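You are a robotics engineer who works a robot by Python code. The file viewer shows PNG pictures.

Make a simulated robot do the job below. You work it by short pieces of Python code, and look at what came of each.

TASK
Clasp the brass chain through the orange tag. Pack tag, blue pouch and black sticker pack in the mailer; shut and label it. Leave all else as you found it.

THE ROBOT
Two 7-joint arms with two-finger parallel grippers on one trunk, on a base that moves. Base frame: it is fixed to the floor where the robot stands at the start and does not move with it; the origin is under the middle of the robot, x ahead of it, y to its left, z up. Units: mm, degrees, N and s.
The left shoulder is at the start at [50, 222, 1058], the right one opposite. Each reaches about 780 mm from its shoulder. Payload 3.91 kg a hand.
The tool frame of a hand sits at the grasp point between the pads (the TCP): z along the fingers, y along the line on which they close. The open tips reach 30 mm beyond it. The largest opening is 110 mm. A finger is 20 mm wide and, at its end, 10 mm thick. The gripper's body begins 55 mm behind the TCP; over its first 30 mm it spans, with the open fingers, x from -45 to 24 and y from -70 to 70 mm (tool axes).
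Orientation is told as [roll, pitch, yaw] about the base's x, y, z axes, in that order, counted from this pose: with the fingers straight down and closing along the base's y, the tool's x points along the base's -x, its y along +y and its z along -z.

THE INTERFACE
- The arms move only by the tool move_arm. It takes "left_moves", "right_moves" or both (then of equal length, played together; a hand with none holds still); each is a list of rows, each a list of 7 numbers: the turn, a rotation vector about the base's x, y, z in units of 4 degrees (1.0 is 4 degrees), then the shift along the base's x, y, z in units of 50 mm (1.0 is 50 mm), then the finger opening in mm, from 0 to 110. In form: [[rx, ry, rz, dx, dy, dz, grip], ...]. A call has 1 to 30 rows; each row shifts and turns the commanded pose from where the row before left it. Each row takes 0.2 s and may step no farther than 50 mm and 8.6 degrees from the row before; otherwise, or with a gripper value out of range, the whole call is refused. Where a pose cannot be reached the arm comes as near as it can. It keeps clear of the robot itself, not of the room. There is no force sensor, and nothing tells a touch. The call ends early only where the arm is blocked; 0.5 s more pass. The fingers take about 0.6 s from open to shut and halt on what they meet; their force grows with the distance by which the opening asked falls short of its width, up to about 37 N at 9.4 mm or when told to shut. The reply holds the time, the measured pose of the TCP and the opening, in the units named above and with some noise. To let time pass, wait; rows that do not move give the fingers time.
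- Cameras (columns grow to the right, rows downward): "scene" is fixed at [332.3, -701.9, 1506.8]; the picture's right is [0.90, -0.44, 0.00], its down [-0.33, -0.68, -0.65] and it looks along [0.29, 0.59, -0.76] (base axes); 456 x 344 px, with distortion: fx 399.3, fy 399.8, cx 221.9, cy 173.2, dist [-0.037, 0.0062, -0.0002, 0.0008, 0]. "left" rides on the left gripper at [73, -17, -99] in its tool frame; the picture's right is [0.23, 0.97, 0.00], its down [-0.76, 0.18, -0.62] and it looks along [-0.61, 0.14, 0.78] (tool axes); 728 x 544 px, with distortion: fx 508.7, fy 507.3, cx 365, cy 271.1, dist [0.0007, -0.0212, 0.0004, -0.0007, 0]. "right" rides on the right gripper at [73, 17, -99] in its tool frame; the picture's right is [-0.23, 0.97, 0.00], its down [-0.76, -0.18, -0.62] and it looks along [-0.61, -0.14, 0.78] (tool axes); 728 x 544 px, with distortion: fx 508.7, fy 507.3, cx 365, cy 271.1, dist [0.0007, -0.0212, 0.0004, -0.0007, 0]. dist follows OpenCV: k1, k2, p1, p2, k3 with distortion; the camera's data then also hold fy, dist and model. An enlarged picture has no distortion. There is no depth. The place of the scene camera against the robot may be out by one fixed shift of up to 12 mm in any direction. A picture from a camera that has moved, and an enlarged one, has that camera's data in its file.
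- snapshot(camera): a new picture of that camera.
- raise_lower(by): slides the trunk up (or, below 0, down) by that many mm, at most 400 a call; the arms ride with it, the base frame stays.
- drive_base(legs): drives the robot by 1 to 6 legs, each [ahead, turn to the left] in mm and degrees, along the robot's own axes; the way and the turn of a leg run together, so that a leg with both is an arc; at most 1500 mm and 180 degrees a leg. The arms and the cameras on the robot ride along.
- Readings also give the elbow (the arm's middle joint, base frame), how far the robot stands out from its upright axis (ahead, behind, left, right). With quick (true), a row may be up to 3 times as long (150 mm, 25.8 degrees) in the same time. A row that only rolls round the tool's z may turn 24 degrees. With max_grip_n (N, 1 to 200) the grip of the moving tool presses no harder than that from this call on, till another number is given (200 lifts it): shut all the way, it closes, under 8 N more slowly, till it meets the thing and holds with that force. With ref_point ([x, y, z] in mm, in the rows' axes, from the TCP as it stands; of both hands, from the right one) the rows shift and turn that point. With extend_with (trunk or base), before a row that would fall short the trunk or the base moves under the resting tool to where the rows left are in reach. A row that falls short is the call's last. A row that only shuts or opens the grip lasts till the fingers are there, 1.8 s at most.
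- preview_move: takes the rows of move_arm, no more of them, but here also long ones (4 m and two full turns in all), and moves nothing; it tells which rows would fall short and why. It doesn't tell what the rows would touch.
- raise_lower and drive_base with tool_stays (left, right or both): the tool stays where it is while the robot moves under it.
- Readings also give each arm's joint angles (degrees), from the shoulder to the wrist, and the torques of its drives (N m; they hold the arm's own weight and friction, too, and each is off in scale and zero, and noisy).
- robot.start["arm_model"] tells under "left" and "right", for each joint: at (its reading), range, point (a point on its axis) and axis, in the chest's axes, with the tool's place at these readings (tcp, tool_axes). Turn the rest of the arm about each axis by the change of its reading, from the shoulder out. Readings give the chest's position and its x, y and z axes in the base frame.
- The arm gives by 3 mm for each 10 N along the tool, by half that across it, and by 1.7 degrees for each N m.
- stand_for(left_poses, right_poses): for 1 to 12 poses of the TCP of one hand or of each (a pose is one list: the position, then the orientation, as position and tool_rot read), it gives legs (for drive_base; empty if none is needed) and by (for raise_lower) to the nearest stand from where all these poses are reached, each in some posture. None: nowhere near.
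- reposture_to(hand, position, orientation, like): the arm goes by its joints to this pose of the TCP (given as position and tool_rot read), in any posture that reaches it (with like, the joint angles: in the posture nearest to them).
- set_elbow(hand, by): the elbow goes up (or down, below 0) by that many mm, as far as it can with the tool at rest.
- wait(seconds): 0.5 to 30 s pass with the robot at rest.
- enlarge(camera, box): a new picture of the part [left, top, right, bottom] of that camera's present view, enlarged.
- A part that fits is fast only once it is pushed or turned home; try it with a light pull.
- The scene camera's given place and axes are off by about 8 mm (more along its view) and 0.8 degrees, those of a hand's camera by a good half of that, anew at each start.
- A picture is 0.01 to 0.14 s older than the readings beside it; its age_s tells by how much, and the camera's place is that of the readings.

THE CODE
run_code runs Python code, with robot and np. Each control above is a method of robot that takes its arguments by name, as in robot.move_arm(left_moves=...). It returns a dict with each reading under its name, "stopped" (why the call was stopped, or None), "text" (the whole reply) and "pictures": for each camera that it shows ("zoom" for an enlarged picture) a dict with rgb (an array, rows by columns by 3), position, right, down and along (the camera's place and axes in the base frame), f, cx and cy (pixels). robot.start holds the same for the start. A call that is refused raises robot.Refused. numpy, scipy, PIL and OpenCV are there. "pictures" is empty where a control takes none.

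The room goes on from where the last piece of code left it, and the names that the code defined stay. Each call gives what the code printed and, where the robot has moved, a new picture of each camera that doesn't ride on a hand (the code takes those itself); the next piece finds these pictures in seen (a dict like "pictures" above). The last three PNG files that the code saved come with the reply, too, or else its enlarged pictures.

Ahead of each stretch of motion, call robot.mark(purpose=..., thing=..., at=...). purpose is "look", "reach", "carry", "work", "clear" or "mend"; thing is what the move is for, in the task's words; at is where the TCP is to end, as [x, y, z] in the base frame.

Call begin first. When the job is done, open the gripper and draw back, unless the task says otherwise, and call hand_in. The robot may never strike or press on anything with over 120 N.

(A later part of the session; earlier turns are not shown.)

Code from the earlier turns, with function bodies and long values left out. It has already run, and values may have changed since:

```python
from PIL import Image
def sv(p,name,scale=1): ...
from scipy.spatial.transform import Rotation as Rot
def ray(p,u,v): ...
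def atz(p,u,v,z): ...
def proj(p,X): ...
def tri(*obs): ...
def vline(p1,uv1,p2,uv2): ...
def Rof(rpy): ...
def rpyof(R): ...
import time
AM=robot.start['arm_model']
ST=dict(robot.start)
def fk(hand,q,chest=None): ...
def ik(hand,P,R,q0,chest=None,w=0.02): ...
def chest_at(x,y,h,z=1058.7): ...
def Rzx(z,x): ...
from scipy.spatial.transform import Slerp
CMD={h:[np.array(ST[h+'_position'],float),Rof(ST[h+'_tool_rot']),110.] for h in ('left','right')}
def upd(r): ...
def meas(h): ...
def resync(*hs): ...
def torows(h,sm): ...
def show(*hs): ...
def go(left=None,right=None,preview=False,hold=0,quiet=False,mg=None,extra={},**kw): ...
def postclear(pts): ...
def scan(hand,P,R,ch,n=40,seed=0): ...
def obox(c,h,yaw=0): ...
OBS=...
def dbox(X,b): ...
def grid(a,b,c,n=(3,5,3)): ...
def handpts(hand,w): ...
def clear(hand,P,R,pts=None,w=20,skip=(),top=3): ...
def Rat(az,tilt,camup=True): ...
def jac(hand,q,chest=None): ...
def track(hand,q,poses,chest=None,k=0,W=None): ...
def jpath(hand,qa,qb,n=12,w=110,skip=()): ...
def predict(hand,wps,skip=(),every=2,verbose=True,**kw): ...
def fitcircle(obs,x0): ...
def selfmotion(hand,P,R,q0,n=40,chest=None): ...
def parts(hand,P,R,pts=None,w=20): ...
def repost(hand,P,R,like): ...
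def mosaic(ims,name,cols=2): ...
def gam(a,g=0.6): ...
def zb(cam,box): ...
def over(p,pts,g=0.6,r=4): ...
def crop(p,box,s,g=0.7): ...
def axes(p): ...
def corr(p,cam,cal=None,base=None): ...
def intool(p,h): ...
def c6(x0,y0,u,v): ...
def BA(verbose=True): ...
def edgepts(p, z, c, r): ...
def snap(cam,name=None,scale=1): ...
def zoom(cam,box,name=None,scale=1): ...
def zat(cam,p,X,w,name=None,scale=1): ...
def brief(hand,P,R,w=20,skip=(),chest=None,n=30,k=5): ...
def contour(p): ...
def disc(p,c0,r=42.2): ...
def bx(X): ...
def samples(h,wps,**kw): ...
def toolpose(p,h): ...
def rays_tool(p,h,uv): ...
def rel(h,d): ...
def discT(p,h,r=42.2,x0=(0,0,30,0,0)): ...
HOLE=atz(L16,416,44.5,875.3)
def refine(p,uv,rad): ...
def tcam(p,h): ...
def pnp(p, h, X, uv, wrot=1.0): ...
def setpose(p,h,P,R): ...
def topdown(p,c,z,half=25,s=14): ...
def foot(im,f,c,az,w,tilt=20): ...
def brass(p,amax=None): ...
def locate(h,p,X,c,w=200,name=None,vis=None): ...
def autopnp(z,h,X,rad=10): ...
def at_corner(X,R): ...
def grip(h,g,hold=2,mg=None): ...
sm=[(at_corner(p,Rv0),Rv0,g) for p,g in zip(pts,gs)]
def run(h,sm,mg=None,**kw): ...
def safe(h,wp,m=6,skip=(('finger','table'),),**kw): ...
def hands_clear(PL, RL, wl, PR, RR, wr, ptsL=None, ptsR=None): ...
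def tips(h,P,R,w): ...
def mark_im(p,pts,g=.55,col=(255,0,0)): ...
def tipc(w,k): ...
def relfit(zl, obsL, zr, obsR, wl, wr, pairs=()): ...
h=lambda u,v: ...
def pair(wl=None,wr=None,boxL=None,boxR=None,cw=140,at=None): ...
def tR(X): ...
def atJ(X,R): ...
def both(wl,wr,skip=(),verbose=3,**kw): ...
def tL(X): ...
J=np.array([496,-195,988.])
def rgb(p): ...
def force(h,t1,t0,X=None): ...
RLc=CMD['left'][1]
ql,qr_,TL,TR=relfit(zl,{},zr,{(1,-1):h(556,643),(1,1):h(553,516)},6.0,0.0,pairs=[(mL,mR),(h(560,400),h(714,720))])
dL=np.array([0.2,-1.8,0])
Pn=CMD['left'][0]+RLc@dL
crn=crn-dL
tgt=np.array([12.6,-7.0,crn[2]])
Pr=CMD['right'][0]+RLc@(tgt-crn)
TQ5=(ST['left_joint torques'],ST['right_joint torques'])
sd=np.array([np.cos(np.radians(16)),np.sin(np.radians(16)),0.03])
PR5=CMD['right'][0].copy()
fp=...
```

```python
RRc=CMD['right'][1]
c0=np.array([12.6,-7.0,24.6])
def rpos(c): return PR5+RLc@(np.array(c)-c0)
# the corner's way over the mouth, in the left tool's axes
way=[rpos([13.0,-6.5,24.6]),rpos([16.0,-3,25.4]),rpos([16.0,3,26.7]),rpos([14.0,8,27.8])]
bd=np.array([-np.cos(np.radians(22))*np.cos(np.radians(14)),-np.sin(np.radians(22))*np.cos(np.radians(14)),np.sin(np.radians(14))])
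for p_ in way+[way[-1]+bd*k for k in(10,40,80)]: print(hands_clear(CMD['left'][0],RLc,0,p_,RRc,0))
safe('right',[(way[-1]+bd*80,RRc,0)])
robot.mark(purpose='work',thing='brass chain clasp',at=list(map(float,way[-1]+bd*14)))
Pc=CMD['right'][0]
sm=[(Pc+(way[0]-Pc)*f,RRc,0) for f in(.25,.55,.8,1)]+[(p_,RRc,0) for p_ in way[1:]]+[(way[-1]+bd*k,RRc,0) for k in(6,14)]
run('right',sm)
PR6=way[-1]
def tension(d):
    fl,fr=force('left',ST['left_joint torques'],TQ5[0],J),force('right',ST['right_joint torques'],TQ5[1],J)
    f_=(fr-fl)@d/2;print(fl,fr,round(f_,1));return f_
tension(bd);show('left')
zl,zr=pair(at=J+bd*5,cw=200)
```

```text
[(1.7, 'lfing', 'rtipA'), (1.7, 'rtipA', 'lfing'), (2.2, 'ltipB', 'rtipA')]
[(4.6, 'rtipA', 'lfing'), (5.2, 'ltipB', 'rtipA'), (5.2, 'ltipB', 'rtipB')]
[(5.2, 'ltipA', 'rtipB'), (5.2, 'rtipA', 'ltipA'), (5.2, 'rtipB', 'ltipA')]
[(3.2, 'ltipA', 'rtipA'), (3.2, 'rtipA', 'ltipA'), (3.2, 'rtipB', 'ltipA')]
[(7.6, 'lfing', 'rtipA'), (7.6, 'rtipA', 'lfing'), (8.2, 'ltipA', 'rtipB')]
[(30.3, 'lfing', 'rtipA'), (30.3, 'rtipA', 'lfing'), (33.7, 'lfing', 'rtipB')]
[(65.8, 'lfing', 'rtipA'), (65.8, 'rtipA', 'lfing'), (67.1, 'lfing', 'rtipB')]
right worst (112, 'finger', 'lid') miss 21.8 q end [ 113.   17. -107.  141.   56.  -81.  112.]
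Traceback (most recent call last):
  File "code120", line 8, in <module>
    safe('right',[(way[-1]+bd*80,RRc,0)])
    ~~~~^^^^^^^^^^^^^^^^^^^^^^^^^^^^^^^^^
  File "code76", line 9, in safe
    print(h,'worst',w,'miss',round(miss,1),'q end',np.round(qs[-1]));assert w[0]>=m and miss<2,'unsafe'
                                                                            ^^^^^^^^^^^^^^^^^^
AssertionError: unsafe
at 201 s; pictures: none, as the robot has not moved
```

```python
PL6=CMD['left'][0].copy()
safe('right',[(way[-1]+bd*25,RRc,0)]);safe('left',[(PL6-bd*60,RLc,0)])
robot.mark(purpose='work',thing='brass chain clasp',at=list(map(float,way[-1]+bd*14)))
Pc=CMD['right'][0]
sm=[(Pc+(way[0]-Pc)*f,RRc,0) for f in(.25,.55,.8,1)]+[(p_,RRc,0) for p_ in way[1:]]+[(way[-1]+bd*k,RRc,0) for k in(6,14)]
run('right',sm)
PR6=way[-1]
def tension(d):
    fl,fr=force('left',ST['left_joint torques'],TQ5[0],J),force('right',ST['right_joint torques'],TQ5[1],J)
    f_=(fr-fl)@d/2;print(fl,fr,round(f_,1));return f_
tension(bd);show('left')
zl,zr=pair(at=J+bd*5,cw=200)
```

```text
right worst (119, 'finger', 'box') miss 0.0 q end [ 100.   24. -105.  138.   43.  -82.  101.]
left worst (30, 'body', 'lid') miss 0.0 q end [ 35.  39. -53.  90. 144. -44.  85.]
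t 203.0
right p [ 465.9 -210.1 1023.7] err [-0.1 -2.   0.3] rerr [ 0.  -0.1 -0. ] w 0.0 q [99.3, 24.6, -105.0, 136.0, 42.1, -80.3, 99.7] elb [439.1, -527.7, 1227.9]
[-1.9  2.3  0.4] [-0.1  1.1 -2.4] -0.9
left p [ 494.6 -169.9  977.7] err [ 0.7 -0.  -0.8] rerr [ 0.  -0.4 -0.1] w 0.0 q [30.8, 44.0, -54.6, 104.6, 142.2, -34.5, 86.8] elb [239.8, 203.1, 997.6]
at 203 s; pictures: scene, a.png, b.png
```

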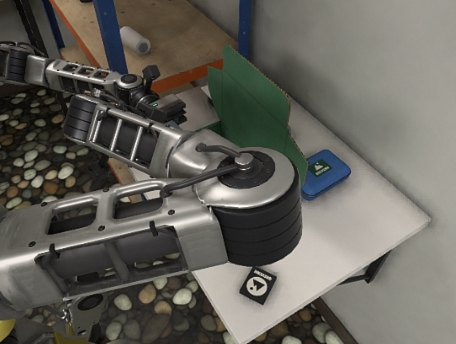

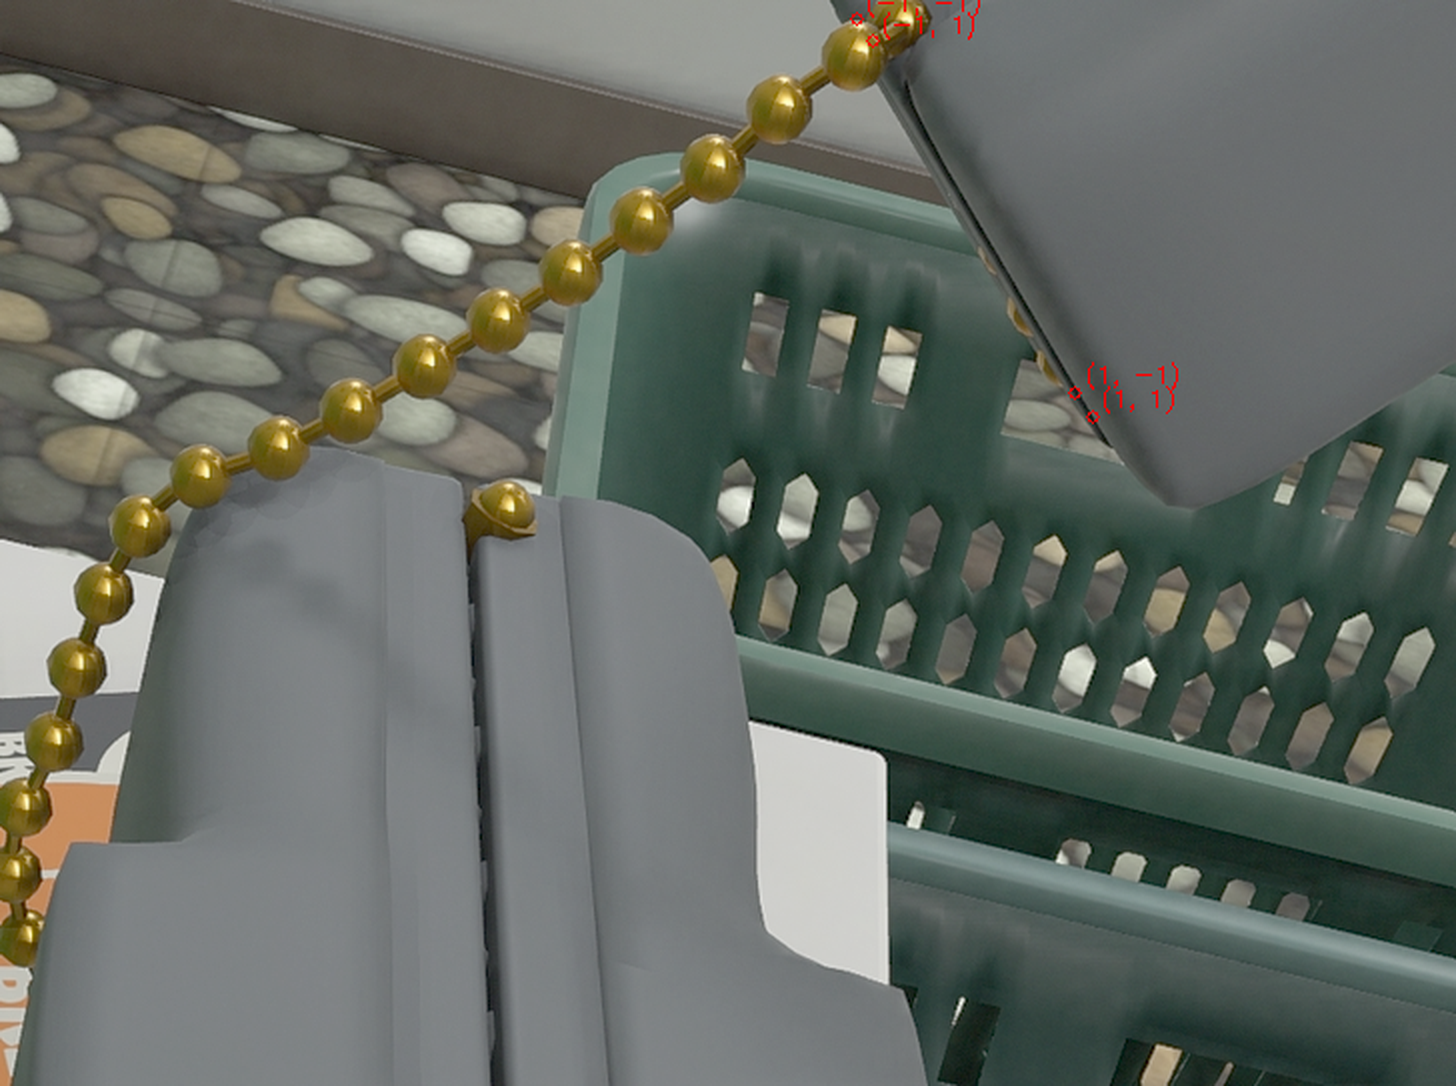

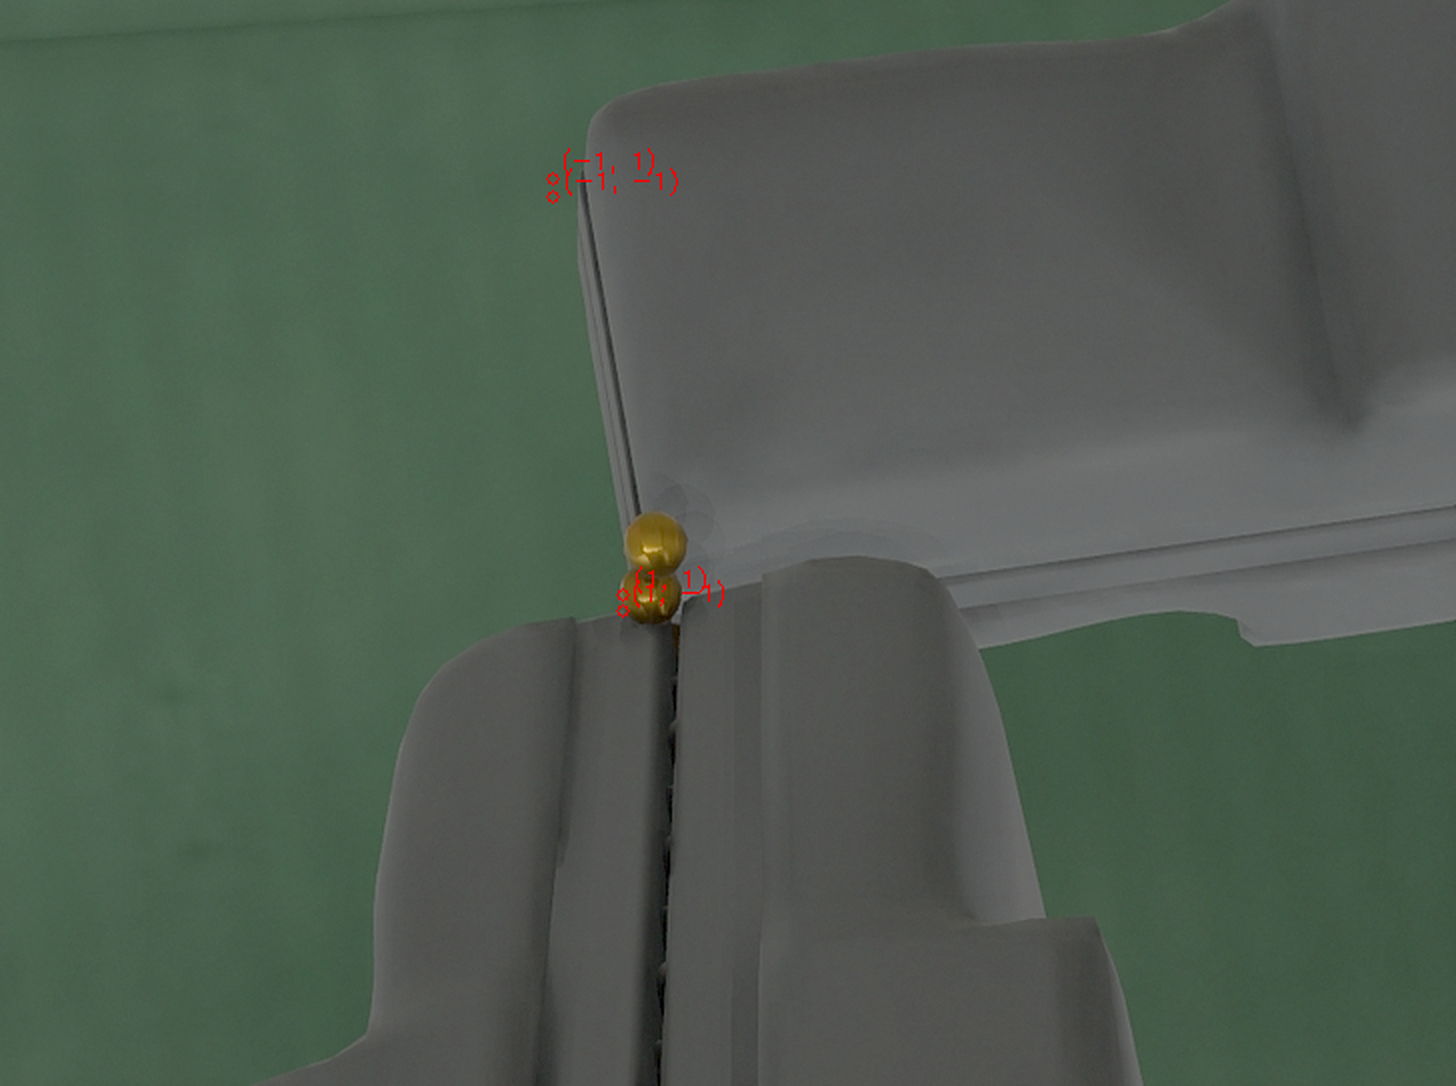

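```python
TAGC=np.array([518.4,-293.5,875.3])
OBS['tag']=obox([518.4,-293.5,875.5],[44,44,1.5],0)
OBS['pack']=obox([535,-432,806.5],[33,30,7],40)
def fingerpts(w):
    a=grid((-10,10),(w/2,w/2+10.5),(20,30),(3,2,2));b=grid((-10,10),(w/2,w/2+13),(12,12.1),(3,2,1));c=grid((-11,11),(w/2,w/2+20),(-55,11),(3,2,6))
    f=np.vstack([a,b,c]);return np.vstack([f,f*[1,-1,1]])
def under(az,t,up,zedge=832,ze=27.5,w=8):
    R=Rat(az,t,up);sx=-10 if up else 10
    P=np.array([HOLE[0],HOLE[1],zedge])-R@np.array([sx,0,ze]);return P,R
rg=np.array(AM['right']['range'])
for up in (False,True):
  for t in (55,65,75,85):
    for az in (10,25,40,55,70):
        P,R=under(az,t,up)
        F=fingerpts(8)@R.T+P
        cw=dbox(F,OBS['box']).min();ct=dbox(F,OBS['tag']).min()
        c=clear('right',P,R,None,8,(('finger','box'),('finger','tag')),1)[0]
        if c[0]<2: continue
        o=scan('right',P,R,None,n=10)
        o=[(np.minimum(q-rg[:,0],rg[:,1]-q).min(),q,pts) for q,pts in o if clear('right',P,R,pts,8,(('finger','box'),('finger','tag')),1)[0][0]>2]
        if o:
            m,q,pts=max(o,key=lambda a:a[0]);print(up,t,az,'wall %.1f tag %.1f'%(cw,ct),c,len(o),round(m),np.round(q),np.round(pts[3]))
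        else: print(up,t,az,'none')
```

```text
False 55 10 wall 5.8 tag 7.5 (31, 'finger', 'table') 4 16 [  56.   41. -111.  128.  -14.  -84.  103.] [ 363. -611. 1049.]
False 55 25 wall 2.4 tag 3.2 (31, 'finger', 'table') 4 15 [-20.  16. -20. 129.   1. -50.   8.] [  85. -526.  911.]
False 55 40 wall 0.3 tag 4.1 (31, 'finger', 'table') 8 17 [-14.  33. -22. 127.  23. -44.   1.] [ 129. -600.  936.]
False 55 55 wall -0.2 tag 0.2 (31, 'finger', 'table') 7 22 [ -2.  48. -32. 122.  48. -35. -12.] [ 185. -657.  981.]
False 55 70 wall 0.6 tag 0.2 (28, 'cam', 'table') 6 29 [  7.  52. -36. 115.  78. -38. -41.] [ 216. -666.  998.]
False 65 10 wall 8.6 tag 10.7 (31, 'finger', 'table') 4 19 [  44.   42. -106.  125.  -32.  -84.  102.] [ 332. -616. 1017.]
False 65 25 wall 5.1 tag 9.8 (31, 'finger', 'table') 4 18 [-29.   6. -12. 126.  11. -32. -13.] [  37. -481.  919.]
False 65 40 wall 2.6 tag 10.4 (31, 'finger', 'table') 4 20 [-21.  29. -17. 124.  31. -29. -14.] [  93. -586.  935.]
False 65 55 wall 1.6 tag 5.6 (31, 'finger', 'table') 8 26 [ -5.  51. -34. 118.  59. -18. -24.] [ 176. -668.  993.]
False 65 70 wall 1.9 tag 5.0 (8, 'cam', 'table') 6 34 [ -4.  44. -22. 110.  92. -40. -64.] [ 176. -642.  966.]
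False 75 10 wall 11.7 tag 16.0 (31, 'finger', 'table') 5 24 [  35.   42. -103.  120.  -49.  -83.  104.] [ 304. -617.  993.]
False 75 25 wall 8.3 tag 14.4 (31, 'finger', 'table') 4 23 [-32.   6. -11. 121.  28. -15. -30.] [  23. -483.  926.]
False 75 40 wall 5.2 tag 14.6 (31, 'finger', 'table') 4 26 [-23.  32. -20. 118.  45. -11. -27.] [  90. -601.  945.]
False 75 55 wall 3.7 tag 12.8 (27, 'body', 'pack') 8 31 [-18.  33. -14. 113.  93. -29. -73.] [ 110. -604.  942.]
False 85 10 wall 15.1 tag 19.6 (32, 'finger', 'table') 5 32 [  29.   40. -100.  112.  -64.  -83.  109.] [ 285. -611.  976.]
False 85 25 wall 11.6 tag 19.6 (26, 'body', 'table') 5 31 [-30.  14. -16. 113.   2.   4.   1.] [  35. -518.  928.]
False 85 40 wall 8.1 tag 19.6 (22, 'body', 'table') 4 33 [-16.  42. -35. 111.  51.  14. -26.] [ 128. -638.  964.]
False 85 55 wall 5.9 tag 18.6 (14, 'body', 'pack') 8 39 [  7.  57. -59. 105.  37.  24.   0.] [ 210. -679. 1013.]
True 55 10 wall 5.8 tag 7.5 (31, 'finger', 'table') 6 16 [  25.   43.  -78.  128.  -21.  -77. -100.] [ 274. -625.  981.]
True 55 25 wall 2.4 tag 3.2 (31, 'finger', 'table') 5 15 [  11.   49.  -60.  129.  -14.  -55. -119.] [ 225. -651.  984.]
True 55 40 wall 0.3 tag 4.1 (31, 'finger', 'table') 9 17 [-20.   9.  -7. 127.  30. -56. 151.] [  81. -494.  905.]
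True 55 55 wall -0.2 tag 0.2 (31, 'finger', 'table') 9 22 [-14.  10.  -1. 122.  49. -67. 134.] [ 110. -500.  900.]
True 55 70 wall 0.6 tag 0.2 (31, 'finger', 'table') 8 29 [ 39.  63. -77. 115. -96.  18. -34.] [ 277. -693. 1074.]
True 65 10 wall 8.6 tag 10.7 (31, 'finger', 'table') 6 19 [  48.   41. -110.  125.  -31.  -86.  -75.] [ 343. -612. 1025.]
True 65 25 wall 5.1 tag 9.8 (31, 'finger', 'table') 8 18 [  46.   52. -107.  126.  143.   62.  101.] [ 314. -656. 1047.]
True 65 40 wall 2.6 tag 10.4 (31, 'finger', 'table') 9 20 [-25.   5.  -2. 124.  45. -45. 134.] [  53. -477.  911.]
True 65 55 wall 1.6 tag 5.6 (22, 'body', 'pack') 8 26 [  63.   62. -117.  118.  117.   22.  122.] [ 312. -687. 1109.]
True 65 70 wall 1.9 tag 5.0 (22, 'body', 'pack') 8 34 [  51.   64.  -97.  110.    5.   10. -134.] [ 292. -693. 1094.]
True 75 10 wall 11.7 tag 16.0 (31, 'finger', 'table') 9 24 [ 25.  43. -92. 120. 128.  77. 100.] [ 273. -623.  978.]
True 75 25 wall 8.3 tag 14.4 (22, 'body', 'table') 8 23 [  36.   52. -101.  121.  124.   62.  108.] [ 289. -656. 1024.]
True 75 40 wall 5.2 tag 14.6 (20, 'body', 'table') 8 26 [  40.   59. -102.  118.  113.   41.  118.] [ 282. -681. 1056.]
True 75 55 wall 3.7 tag 12.8 (8, 'body', 'pack') 8 31 [  -3.   54.  -41.  113.  -28.    6. -117.] [ 181. -675. 1001.]
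True 75 70 wall 3.2 tag 12.4 (6, 'body', 'pack') 8 40 [  12.   58.  -53.  104.  -28.   23. -114.] [ 226. -683. 1023.]
True 85 10 wall 15.1 tag 19.6 (30, 'body', 'table') 9 32 [ 16.  41. -85. 112. 111.  74. 105.] [ 241. -616.  959.]
True 85 25 wall 11.6 tag 19.6 (9, 'body', 'table') 8 31 [ 28.  50. -97. 113. 107.  63. 117.] [ 271. -650. 1004.]
True 85 40 wall 8.1 tag 19.6 (4, 'body', 'table') 8 33 [ 32.  57. -97. 111.  93.  47. 133.] [ 270. -674. 1034.]
True 85 55 none
at 203 s; pictures: none, as the robot has not moved
```

```python
EXL=np.array([-10,0,26.3])
RLt=Rat(-78,76,True);PLt=np.array([HOLE[0],HOLE[1],1000.])-RLt@EXL
PL0=CMD['left'][0];PR0=CMD['right'][0];print(PL0,PLt,PR0-PL0)
def lerpR(A,B,f): return Slerp([0,1],Rot.from_matrix([A,B]))(f).as_matrix()
RR3=Rat(22,58,False)
fs=(.15,.55,1.);rels=([-26,-72,32],[-35,-75,-8],[-48,-62,-48]);
wl=[(PL0+(PLt-PL0)*f,lerpR(RLc,RLt,f),0) for f in fs]
wr=[(PL0+(PLt-PL0)*f+np.array(r_),lerpR(RRc,RR3,f),0) for f,r_ in zip(fs,rels)]
def synced(wl,wr,ns):
    # both hands pass their way points in the same rows
    out={}
    for hh,w in (('left',wl),('right',wr)):
        P=[CMD[hh][0]]+[x[0] for x in w];R=[CMD[hh][1]]+[x[1] for x in w];G=[CMD[hh][2]]+[x[2] for x in w]
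        s=np.r_[0,np.cumsum(ns)].astype(float);N=int(s[-1]);sl=Slerp(s,Rot.from_matrix(np.array(R)));P=np.array(P,float)
        wgt=np.ones(N)
        if N>3: wgt[0]=.55;wgt[-1]=.45
        t=np.clip(np.cumsum(wgt)/wgt.sum()*N,0,N)
        pos=lambda x: np.array([np.interp(x,s,P[:,k]) for k in range(3)])
        o=[]
        for x in t:
            d=min(.8,x,N-x);o.append(((pos(x-d)+2*pos(x)+pos(x+d))/4,sl(x).as_matrix(),float(np.interp(x,s,G))))
        out[hh]=o
    return out['left'],out['right']
def check2(a,b,skip=(),every=2,extra=None,q0=None):
    qa=track('left',np.array(ST['left_joint angles']) if q0 is None else q0[0],a);qb=track('right',np.array(ST['right_joint angles']) if q0 is None else q0[1],b)
    for i,(x,y,q1,q2) in enumerate(zip(a,b,qa,qb)):
        if i%every and i<len(a)-1: continue
        f1,f2=fk('left',q1),fk('right',q2)
        print(i,np.round(q1),np.round(q2),clear('left',x[0],x[1],f1[2],x[2],skip,1)[0],clear('right',y[0],y[1],f2[2],y[2],skip,1)[0],hands_clear(*x,*y)[0],'miss',round(max(np.linalg.norm(f1[0]-x[0]),np.linalg.norm(f2[0]-y[0])),1),'' if extra is None else extra(x,y))
    return qa[-1],qb[-1]
def run2(a,b,**kw):
    for i in range(0,len(a),30):
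        r=upd(robot.move_arm(left_moves=torows('left',a[i:i+30]),right_moves=torows('right',b[i:i+30]),**kw))
        CMD['left']=list(a[i:i+30][-1]);CMD['right']=list(b[i:i+30][-1])
        if r['stopped']: print('STOPPED',r['stopped'],r['text']);resync();break
    print('t',ST['t']);show('left','right');return r
EXR=np.array([-10,0,29.])
span=lambda x,y:'span %.0f'%np.linalg.norm(x[0]+x[1]@EXL-y[0]-y[1]@EXR)
a1,b1=synced(wl,wr,(3,4,4))
qa,qb=check2(a1,b1,extra=span,every=1)
PRw,RRw=under(20,84,False,zedge=840,ze=27.5);PRw=PRw-RRw[:,2]*6
Pr3=wr[-1][0]
sv_=CMD['right'];CMD['right']=list(b1[-1]);CMD['right'][2]=14
wr2=[(Pr3+[-14,-3,-12],Rat(22,62,False),24),(np.array([424,-334,885.]),Rat(21,78,False),28),(np.array([430,-330,856.]),RRw,28),(PRw,RRw,28)]
b2=samples('right',wr2,step=30);CMD['right']=sv_
print(Pr3,PRw);check2([a1[-1]]*len(b2),b2,q0=(qa,qb),every=1)
print(robot.preview_move(left_moves=torows('left',a1+[a1[-1]]*len(b2)),right_moves=torows('right',b1+b2))['text'])
```

```text
[ 493.9 -169.9  978.5] [ 480.6 -286.6 1016.1] [-27.9 -38.2  44.9]
0 [ 32.  44. -56. 105. 141. -33.  88.] [  99.   27. -106.  137.   41.  -80.  100.] (47, 'body', 'box') (119, 'finger', 'box') (11.7, 'ltipA', 'rtipA') miss 0.0 span 41
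1 [ 33.  44. -57. 106. 140. -32.  90.] [  99.   31. -108.  140.   38.  -79.   99.] (50, 'body', 'box') (115, 'finger', 'tag') (12.2, 'ltipA', 'rtipA') miss 0.0 span 41
2 [ 35.  44. -59. 107. 139. -30.  92.] [  99.   35. -110.  143.   35.  -78.   99.] (54, 'body', 'box') (111, 'finger', 'tag') (17.1, 'ltipA', 'rtipA') miss 0.0 span 44
3 [ 38.  43. -62. 108. 136. -27.  96.] [ 100.   37. -113.  143.   32.  -76.  100.] (59, 'body', 'box') (106, 'finger', 'tag') (18.8, 'ltipA', 'rtipA') miss 8.3 span 43
4 [ 42.  43. -67. 109. 133. -24. 100.] [ 101.   38. -117.  143.   29.  -75.  102.] (66, 'body', 'box') (100, 'finger', 'tag') (20.1, 'ltipA', 'rtipA') miss 15.6 span 41
5 [ 47.  42. -71. 110. 130. -20. 105.] [ 100.   40. -121.  144.   23.  -74.  102.] (72, 'body', 'box') (93, 'finger', 'tag') (22.3, 'ltipA', 'rtipA') miss 21.8 span 40
6 [ 52.  41. -77. 111. 127. -16. 111.] [  96.   44. -122.  144.   16.  -74.  102.] (77, 'elbow', 'post') (87, 'finger', 'tag') (24.1, 'ltipA', 'rtipA') miss 26.9 span 41
7 [ 59.  40. -84. 112. 124. -12. 118.] [  90.   48. -122.  145.    8.  -74.  100.] (58, 'elbow', 'post') (81, 'finger', 'tag') (27.1, 'ltipA', 'rtipA') miss 30.7 span 43
8 [ 68.  38. -93. 113. 122.  -7. 124.] [  82.   53. -120.  146.   -2.  -73.   98.] (39, 'elbow', 'post') (76, 'finger', 'tag') (32.9, 'ltipA', 'rtipA') miss 32.1 span 46
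9 [  77.   34. -101.  113.  122.   -1.  130.] [  72.   59. -116.  147.  -12.  -71.   95.] (22, 'elbow', 'post') (72, 'finger', 'tag') (40.5, 'ltipA', 'rtipA') miss 30.2 span 51
10 [  81.   32. -105.  113.  123.    2.  132.] [  65.   62. -111.  147.  -15.  -70.   92.] (17, 'elbow', 'post') (71, 'finger', 'tag') (43.9, 'rbody', 'lbody') miss 26.8 span 54
[ 432.6 -348.6  968.1] [ 455.1 -320.2  853.4]
0 [  81.   32. -105.  113.  123.    2.  132.] [  56.   63. -110.  148.  -28.  -72.   94.] (17, 'elbow', 'post') (64, 'finger', 'tag') (54.8, 'lbody', 'rbody') miss 17.3 
1 [  81.   32. -105.  113.  123.    2.  132.] [  50.   61. -113.  145.  -41.  -75.   97.] (17, 'elbow', 'post') (43, 'finger', 'tag') (63.0, 'rbody', 'lbody') miss 0.0 
2 [  81.   32. -105.  113.  123.    2.  132.] [  44.   56. -114.  136.  -53.  -76.  104.] (17, 'elbow', 'post') (23, 'finger', 'tag') (68.6, 'lbody', 'rbody') miss 0.0 
3 [  81.   32. -105.  113.  123.    2.  132.] [  40.   51. -115.  126.  -63.  -79.  111.] (17, 'elbow', 'post') (10, 'finger', 'tag') (83.7, 'lbody', 'rbody') miss 0.0 
4 [  81.   32. -105.  113.  123.    2.  132.] [  39.   47. -114.  118.  -65.  -79.  115.] (17, 'elbow', 'post') (12, 'finger', 'tag') (93.1, 'lbody', 'rbody') miss 0.0 
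5 [  81.   32. -105.  113.  123.    2.  132.] [  40.   46. -113.  117.  -64.  -78.  115.] (17, 'elbow', 'post') (12, 'finger', 'tag') (89.5, 'lbody', 'rbody') miss 0.0 
right hand would fall short: row 4, 5, 6, 7, 8, 9, 10, 11, 12 (row 4: joint 4 at its end (1 is at the shoulder); short by 9.0 mm and 1.0 degrees; another posture of the arm reaches the last pose; with extend_with the robot looks for a place from which the rows are in reach)
at 203 s; pictures: scene
```

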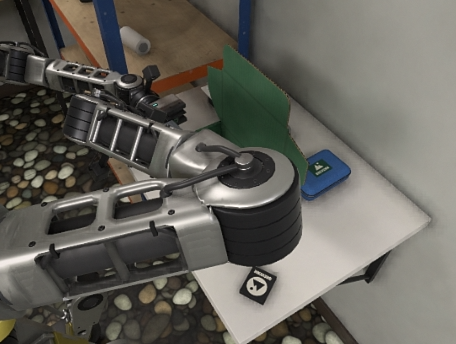

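```python
for azl,tl_ in ((-78,88),(-65,88),(-65,76),(-55,80),(-50,70),(-40,75)):
    RLt=Rat(azl,tl_,True);PLt=np.array([HOLE[0],HOLE[1],998.])-RLt@EXL
    sm=samples('left',[(np.array([503,-190,1014.]),RLc,0),(PLt,RLt,0),(PLt-[0,0,62],RLt,0)],step=25)
    qs=track('left',np.array(ST['left_joint angles']),sm)
    c=[clear('left',P,R,fk('left',q)[2],0,(),1)[0] for q,(P,R,g) in zip(qs,sm)]
    print(azl,tl_,np.round(qs[-1]),np.round(fk('left',qs[-1])[2][3]),min(c),hands_clear(sm[-1][0],RLt,0,PRw+RRw[:,2]*6,RRw,28)[0])
```

```text
-78 88 [ 35.  29. -68. 101. 130. -20.  93.] [277. 139. 973.] (17, 'body', 'box') (28.3, 'lbody', 'rbody')
-65 88 [ 40.  32. -81. 109. 115.   6. 110.] [286. 152. 988.] (29, 'body', 'box') (6.1, 'lbody', 'rbody')
-65 76 [  80.   26. -119.  114.  135.   27.  120.] [ 386.  134. 1132.] (14, 'elbow', 'post') (21.2, 'lbody', 'rbody')
-55 80 [  70.   26. -114.  116.  141.   40.  108.] [ 372.  133. 1087.] (20, 'elbow', 'post') (10.8, 'lbody', 'rbody')
-50 70 [ 107.   -4. -144.  120.  159.   61.  144.] [ 415.   -8. 1261.] (16, 'elbow', 'post') (25.4, 'lbody', 'rbody')
-40 75 [  71.   18. -114.  120.  158.   64.   99.] [ 389.   93. 1085.] (17, 'elbow', 'post') (13.4, 'lbody', 'rback')
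at 203 s; pictures: none, as the robot has not moved
```

```python
RLt=Rat(-78,86,True);PLt=np.array([HOLE[0],HOLE[1],998.])-RLt@EXL
MO=np.array([11.3,1.0,26.3]);EN=np.array([16,0,27.5])
sm=samples('left',[(np.array([503,-190,1014.]),RLc,0),(PLt,RLt,0),(PLt-[0,0,62],RLt,0)],step=25)
qLe=track('left',np.array(ST['left_joint angles']),sm)[-1];PLe=sm[-1][0]
wrp=[(np.array([470,-240,1010.]),RRc,0),(np.array([464,-250,971.]),Rat(18,54,False),0),(np.array([436,-262,915.]),Rat(16,70,False),20),(np.array([430,-300,862.]),RRw,28),(np.array([438,-324,855.]),RRw,28),(PRw,RRw,28)]
smr=samples('right',wrp,step=25);qs=track('right',np.array(ST['right_joint angles']),smr);qRe=qs[-1];PRe=PRw+RRw[:,2]*6
for q,(P,R,g) in zip(qs,smr): print(np.round(q),np.round(P),clear('right',P,R,fk('right',q)[2],g,(),1),round(np.linalg.norm(fk('right',q)[0]-P),1))
def path(P0,R0,P1,R1,n=14): return [(P0+(P1-P0)*f,lerpR(R0,R1,f),0) for f in np.linspace(0,1,n)[1:]]
def state(Jn,ax,zl_,zr_):
    RL_=Rzx(np.array(zl_,float),np.array(ax,float));RR_=Rzx(np.array(zr_,float),-np.array(ax,float))
    return Jn-RL_@MO,RL_,Jn-RR_@EN,RR_
s_=lambda a:np.sin(np.radians(a));c_=lambda a:np.cos(np.radians(a))
Jn=np.array([520,-235,985.])
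for nm_,st in [('x %d %d'%(a,b),state(Jn,[1,0,0],[0,-s_(a),-c_(a)],[0,s_(b),-c_(b)])) for a,b in((90,10),(70,30),(50,50))]+[('y %d %d'%(a,b),state(Jn,[0,-1,0],[-s_(a),0,-c_(a)],[s_(b),0,-c_(b)])) for a,b in((10,90),(30,70))]:
    a=path(PLe,RLt,st[0],st[1]);b=path(PRe,RRw,st[2],st[3])
    qa=track('left',qLe,a);qb=track('right',qRe,b)
    print(nm_,np.round(qa[-1]),np.round(qb[-1]),min(clear('left',P,R,fk('left',q)[2],0,('tag',),1)[0] for q,(P,R,g) in zip(qa,a)),clear('right',st[2],st[3],fk('right',qb[-1])[2],0,('tag',),1),hands_clear(st[0],st[1],0,st[2],st[3],0),
      'miss',round(max(np.linalg.norm(fk('left',q)[0]-x[0]) for q,x in zip(qa,a)),1),round(max(np.linalg.norm(fk('right',q)[0]-x[0]) for q,x in zip(qb,b)),1))
```

```text
[  99.   27. -106.  137.   40.  -79.   99.] [ 468. -221. 1018.] [(115, 'finger', 'box')] 0.0
[  97.   30. -110.  139.   35.  -79.  100.] [ 468. -238. 1004.] [(99, 'finger', 'tag')] 0.0
[  92.   29. -115.  140.   21.  -86.  108.] [ 465. -247.  983.] [(79, 'finger', 'tag')] 0.0
[  86.   26. -121.  140.    8.  -93.  113.] [ 458. -252.  960.] [(58, 'finger', 'tag')] 0.0
[  80.   23. -128.  138.   -6. -100.  117.] [ 447. -257.  938.] [(39, 'finger', 'tag')] 0.0
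[  75.   21. -134.  134.  -18. -106.  121.] [ 438. -264.  916.] [(21, 'finger', 'tag')] 0.0
[  72.   20. -141.  130.  -28. -107.  124.] [ 434. -276.  896.] [(10, 'finger', 'tag')] 0.0
[  69.   20. -147.  124.  -37. -109.  128.] [ 432. -290.  876.] [(7, 'finger', 'tag')] 0.0
[  65.   26. -146.  120.  -47. -105.  127.] [ 434. -308.  862.] [(6, 'finger', 'tag')] 0.0
[  65.   29. -146.  118.  -49. -102.  129.] [ 445. -321.  855.] [(12, 'finger', 'tag')] 0.0
[  66.   29. -146.  117.  -48. -100.  130.] [ 455. -320.  853.] [(12, 'finger', 'tag')] 0.0
x 90 10 [ 54.  38. -79.  92. 164. -42. 164.] [ 108.   25. -111.   98.  108.  -66.   71.] (14, 'body', 'box') [(56, 'body', 'lid')] [(5.3, 'lfing', 'rfing'), (5.3, 'rfing', 'lfing'), (7.3, 'ltipA', 'rtipA')] miss 0.0 0.0
x 70 30 [  77.   40. -101.  100.  161.  -30.  172.] [ 116.   33. -126.  105.  127.  -39.   52.] (14, 'cam', 'lid') [(60, 'body', 'lid')] [(5.3, 'lfing', 'rfing'), (5.3, 'rfing', 'lfing'), (7.3, 'ltipA', 'rtipA')] miss 7.0 0.0
x 50 50 [  98.   35. -121.  103.  165.  -24.  170.] [ 122.   32. -147.  106.   13.   25.  166.] (14, 'elbow', 'post') [(64, 'body', 'lid')] [(5.3, 'lfing', 'rfing'), (5.3, 'rfing', 'lfing'), (7.3, 'ltipA', 'rtipA')] miss 21.1 0.0
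y 10 90 [ 113.   -1. -122.   76.  132.  -74.  146.] [ 36.  25. -88. 123. -54. -98. 172.] (15, 'elbow', 'post') [(71, 'body', 'box')] [(5.3, 'lfing', 'rfing'), (5.3, 'rfing', 'lfing'), (7.3, 'ltipA', 'rtipA')] miss 0.0 0.0
y 30 70 [  98.   -7. -112.   48.  134. -100.  136.] [  47.   23.  -85.  131.  -22. -109.  171.] (-2, 'body', 'lid') [(99, 'finger', 'box')] [(5.3, 'lfing', 'rfing'), (5.3, 'rfing', 'lfing'), (7.3, 'ltipA', 'rtipA')] miss 0.0 0.0
at 203 s; pictures: none, as the robot has not moved
```

```python
PLa=np.array([503,-190,1014.]);PL0=CMD['left'][0]
wl=[(PL0+(PLa-PL0)*.35,RLc,0),(PL0+(PLa-PL0)*.7,RLc,0),(PLa,RLc,0)]
wr=[(np.array([474,-246,1021.]),RRc,0),(np.array([472,-258,1000.]),Rat(22,49,False),0),(np.array([466,-252,968.]),Rat(18,54,False),0)]
a1,b1=synced(wl,wr,(3,3,3))
check2(a1,b1,extra=span,every=1)
t_=robot.preview_move(left_moves=torows('left',a1),right_moves=torows('right',b1))['text'];print(t_)
assert 'short' not in t_
robot.mark(purpose='carry',thing='brass chain',at=[466.,-252.,968.])
run2(a1,b1)
robot.mark(purpose='clear',thing='brass chain ball end',at=[447.,-258.,945.])
Pq_,Rq_=CMD['right'][:2]
run('right',[(Pq_,Rq_,16),(Pq_+[-6,-2,-4],Rat(18,56,False),22),(np.array([447,-260,945.]),Rat(17,62,False),28)])
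pr=snap('right','a.png');ps=snap('scene');zs=zat('scene',ps,[505,-215,950],120,'b.png')
```

```text
0 [ 31.  44. -55. 105. 142. -34.  88.] [  99.   26. -106.  136.   42.  -79.   99.] (48, 'body', 'box') (120, 'finger', 'box') (10.8, 'ltipA', 'rtipA') miss 0.0 span 40
1 [ 32.  44. -55. 105. 142. -33.  89.] [ 100.   30. -106.  138.   41.  -78.   98.] (53, 'body', 'box') (118, 'finger', 'tag') (9.5, 'ltipA', 'rtipA') miss 0.0 span 38
2 [ 33.  44. -56. 105. 141. -33.  90.] [ 100.   33. -107.  139.   40.  -76.   97.] (57, 'body', 'box') (115, 'finger', 'tag') (13.9, 'ltipA', 'rtipA') miss 0.0 span 39
3 [ 34.  43. -56. 106. 141. -32.  91.] [  98.   34. -109.  140.   36.  -77.   98.] (62, 'body', 'box') (109, 'finger', 'tag') (17.5, 'rtipA', 'ltipA') miss 0.0 span 38
4 [ 35.  43. -57. 106. 141. -32.  92.] [  97.   34. -111.  141.   31.  -79.  100.] (67, 'body', 'box') (102, 'finger', 'tag') (19.6, 'rtipA', 'ltipA') miss 0.0 span 37
5 [ 36.  43. -57. 106. 140. -31.  93.] [  95.   33. -112.  141.   27.  -81.  103.] (71, 'body', 'box') (93, 'finger', 'tag') (21.7, 'ltipA', 'rtipA') miss 0.0 span 38
6 [ 37.  43. -58. 107. 140. -30.  93.] [  92.   31. -114.  141.   21.  -84.  106.] (75, 'body', 'box') (82, 'finger', 'tag') (26.3, 'ltipA', 'rfing') miss 0.0 span 42
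7 [ 38.  43. -58. 107. 140. -30.  94.] [  89.   29. -116.  140.   16.  -88.  109.] (79, 'body', 'box') (70, 'finger', 'tag') (36.1, 'ltipA', 'rfing') miss 0.0 span 50
8 [ 38.  43. -58. 107. 140. -30.  95.] [  88.   28. -117.  139.   14.  -89.  110.] (79, 'body', 'lid') (65, 'finger', 'tag') (40.5, 'lbody', 'rbody') miss 0.0 span 55
every row is in reach
t 205.8
left p [ 502.5 -188.1 1014.1] err [-0.5  1.9  0.1] rerr [ 0.  -0.3  0. ] w 0.0 q [37.7, 43.1, -57.9, 107.2, 139.4, -29.9, 94.7] elb [259.3, 201.9, 1013.1]
right p [ 464.9 -254.8  968.8] err [-1.1 -2.8  0.8] rerr [-0.  -0.1  0.1] w 0.0 q [87.8, 28.4, -117.5, 139.8, 13.6, -89.6, 110.0] elb [440.0, -549.5, 1167.8]
t 207.2
right p [ 448.5 -261.9  946.8] err [ 1.5 -1.9  1.8] rerr [-0.3 -0.1  0.3] w 28.1 q [82.2, 25.1, -126.4, 140.3, -3.2, -98.8, 115.7] elb [439.1, -534.2, 1137.0]
at 208 s; pictures: scene, a.png, b.png
```

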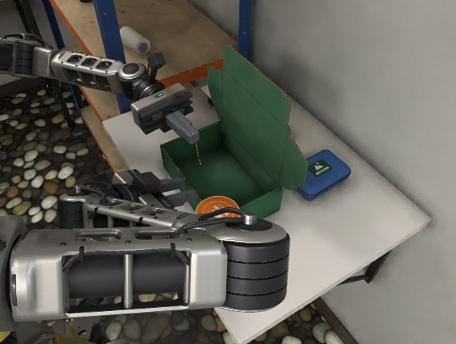

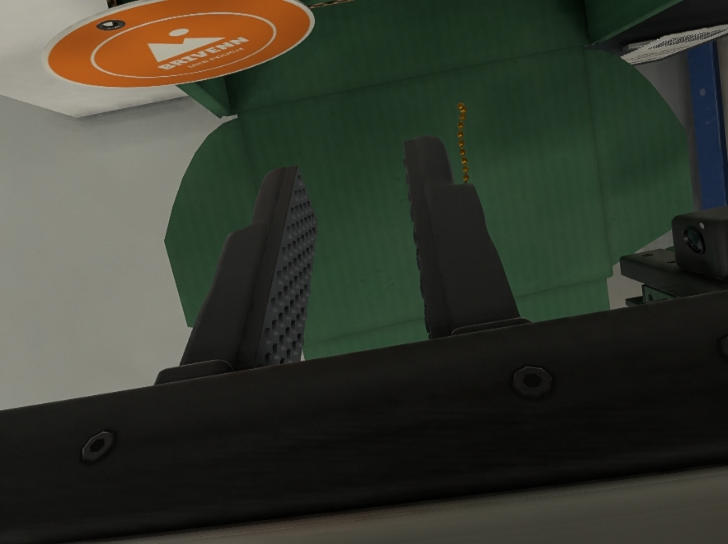

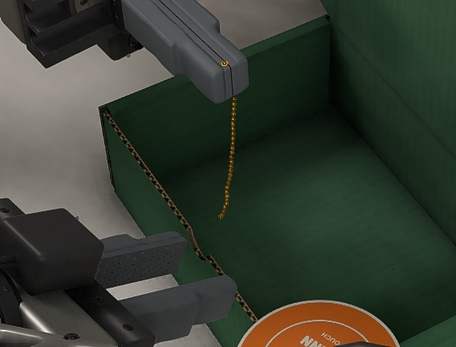

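```python
ims=[]
for i in range(3):
    r_=robot.snapshot(camera='scene');ps=corr(r_['pictures']['scene'],'scene');ps['raw']=r_['pictures']['scene']
    zs=zat('scene',ps,[505,-215,950],100);pr=snap('right');zr=zat('right',pr,[505,-215,920],200)
    ims.append((zs,zr));print(r_.get('t'));time.sleep(.4)
M=Image.new('RGB',(1456,1088))
for i,(a,b) in enumerate(ims[::2]):
    M.paste(Image.fromarray(np.uint8(a['rgb'])).resize((728,544)),(0,544*i));M.paste(Image.fromarray(np.uint8(b['rgb'])).resize((728,544)),(728,544*i))
M.save('a.png')
Zey=zat('right',pr,HOLE,130,'b.png')
print(proj(Zey,HOLE),Zey['position'])
```

```text
None
None
None
[365. 147.] [ 330.  -281.8  929.4]
at 214 s; pictures: a.png, b.png
```

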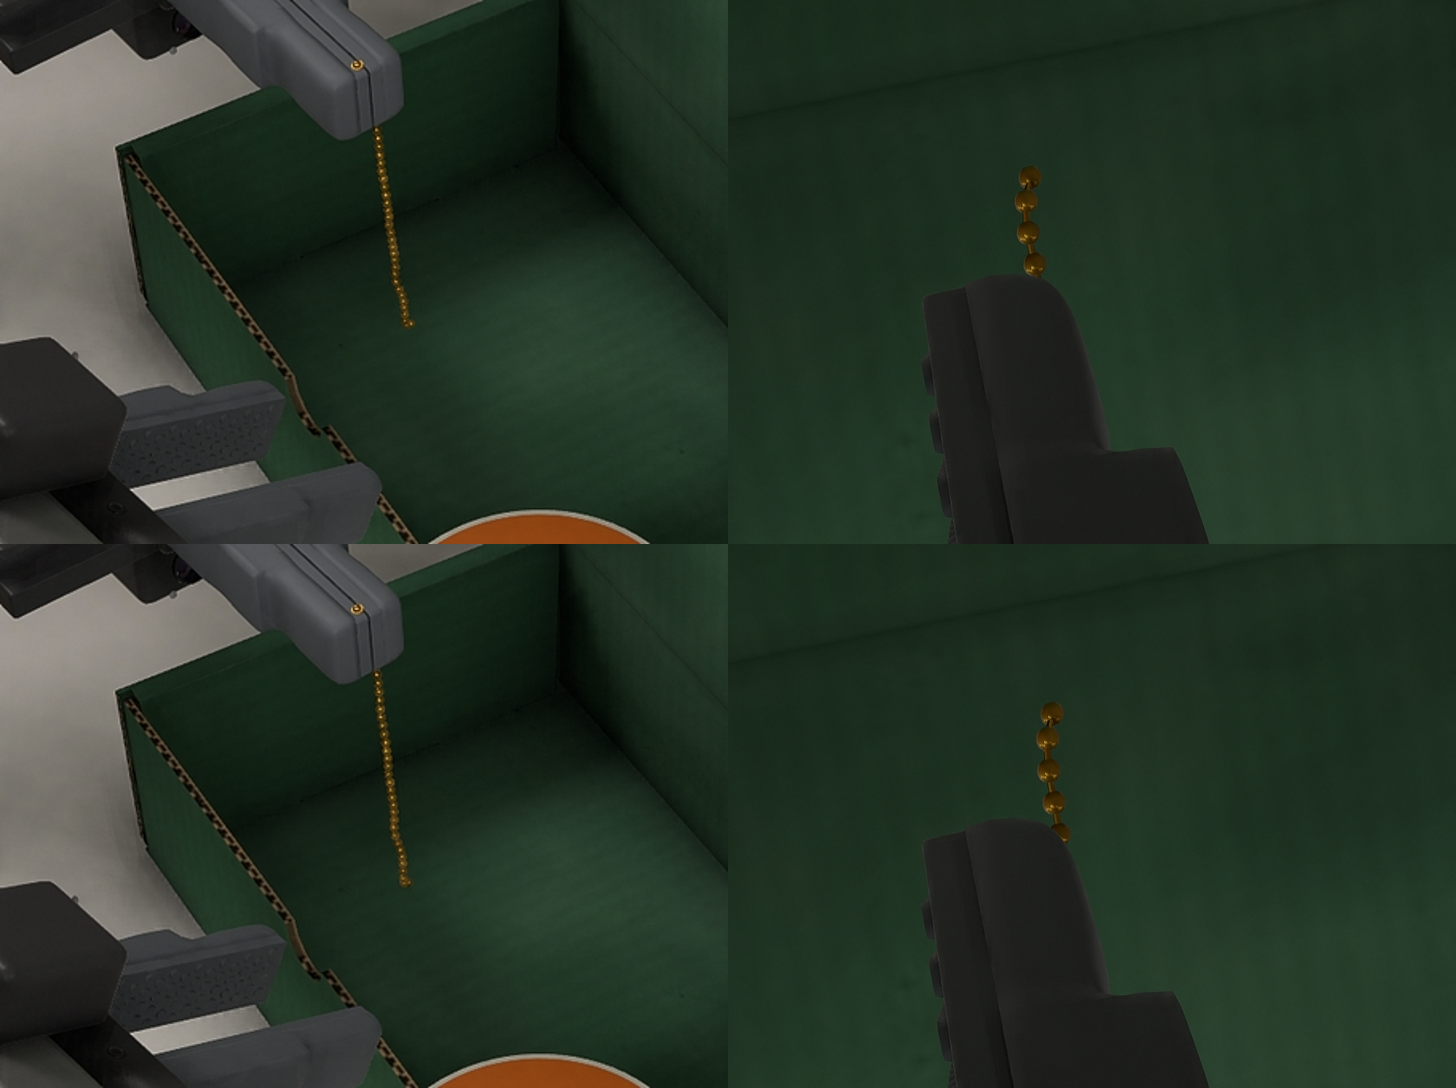

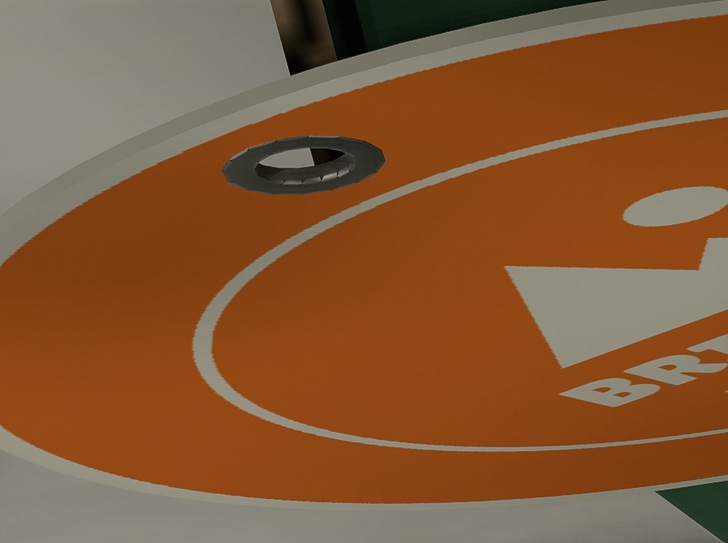

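```python
time.sleep(1.5)
ps=snap('scene');pr=snap('right')
zs=zat('scene',ps,[506,-213,925],60);zr=zat('right',pr,[507,-215,915],110)
Image.fromarray(np.uint8(gam(zs['rgb'],.7)) if False else np.uint8(zs['rgb'])).resize((1368,1032),Image.LANCZOS).save('a.png')
Image.fromarray(np.uint8(zr['rgb'])).resize((1456,1086),Image.LANCZOS).save('b.png')
print(zs['rgb'].shape,zr['rgb'].shape)
P,R=CMD['right'][:2]
for q in selfmotion('right',P,R,ST['right_joint angles'])[::3]: print(np.round(q),np.round(fk('right',q)[2][3]))
```

```text
(347, 456, 3) (543, 728, 3)
[ 103.    3. -144.  140.   12.  -97.  147.] [ 454. -425. 1239.]
[  91.   17. -134.  140.    3.  -99.  128.] [ 455. -495. 1178.]
[  76.   28. -121.  140.   -6.  -99.  110.] [ 431. -546. 1112.]
[  59.   34. -106.  140.  -13.  -96.   94.] [ 391. -578. 1050.]
[ 41.  36. -89. 140. -19. -92.  79.] [ 339. -590.  996.]
[ 23.  34. -73. 140. -24. -86.  64.] [ 278. -585.  950.]
[  6.  27. -57. 140. -28. -78.  49.] [ 207. -559.  914.]
[ -9.  15. -44. 140. -29. -70.  32.] [ 133. -510.  896.]
[-21.   0. -35. 140. -27. -60.  13.] [  67. -442.  902.]
[-31. -15. -28. 140. -22. -52.  -8.] [  23. -367.  933.]
at 214 s; pictures: a.png, b.png
```

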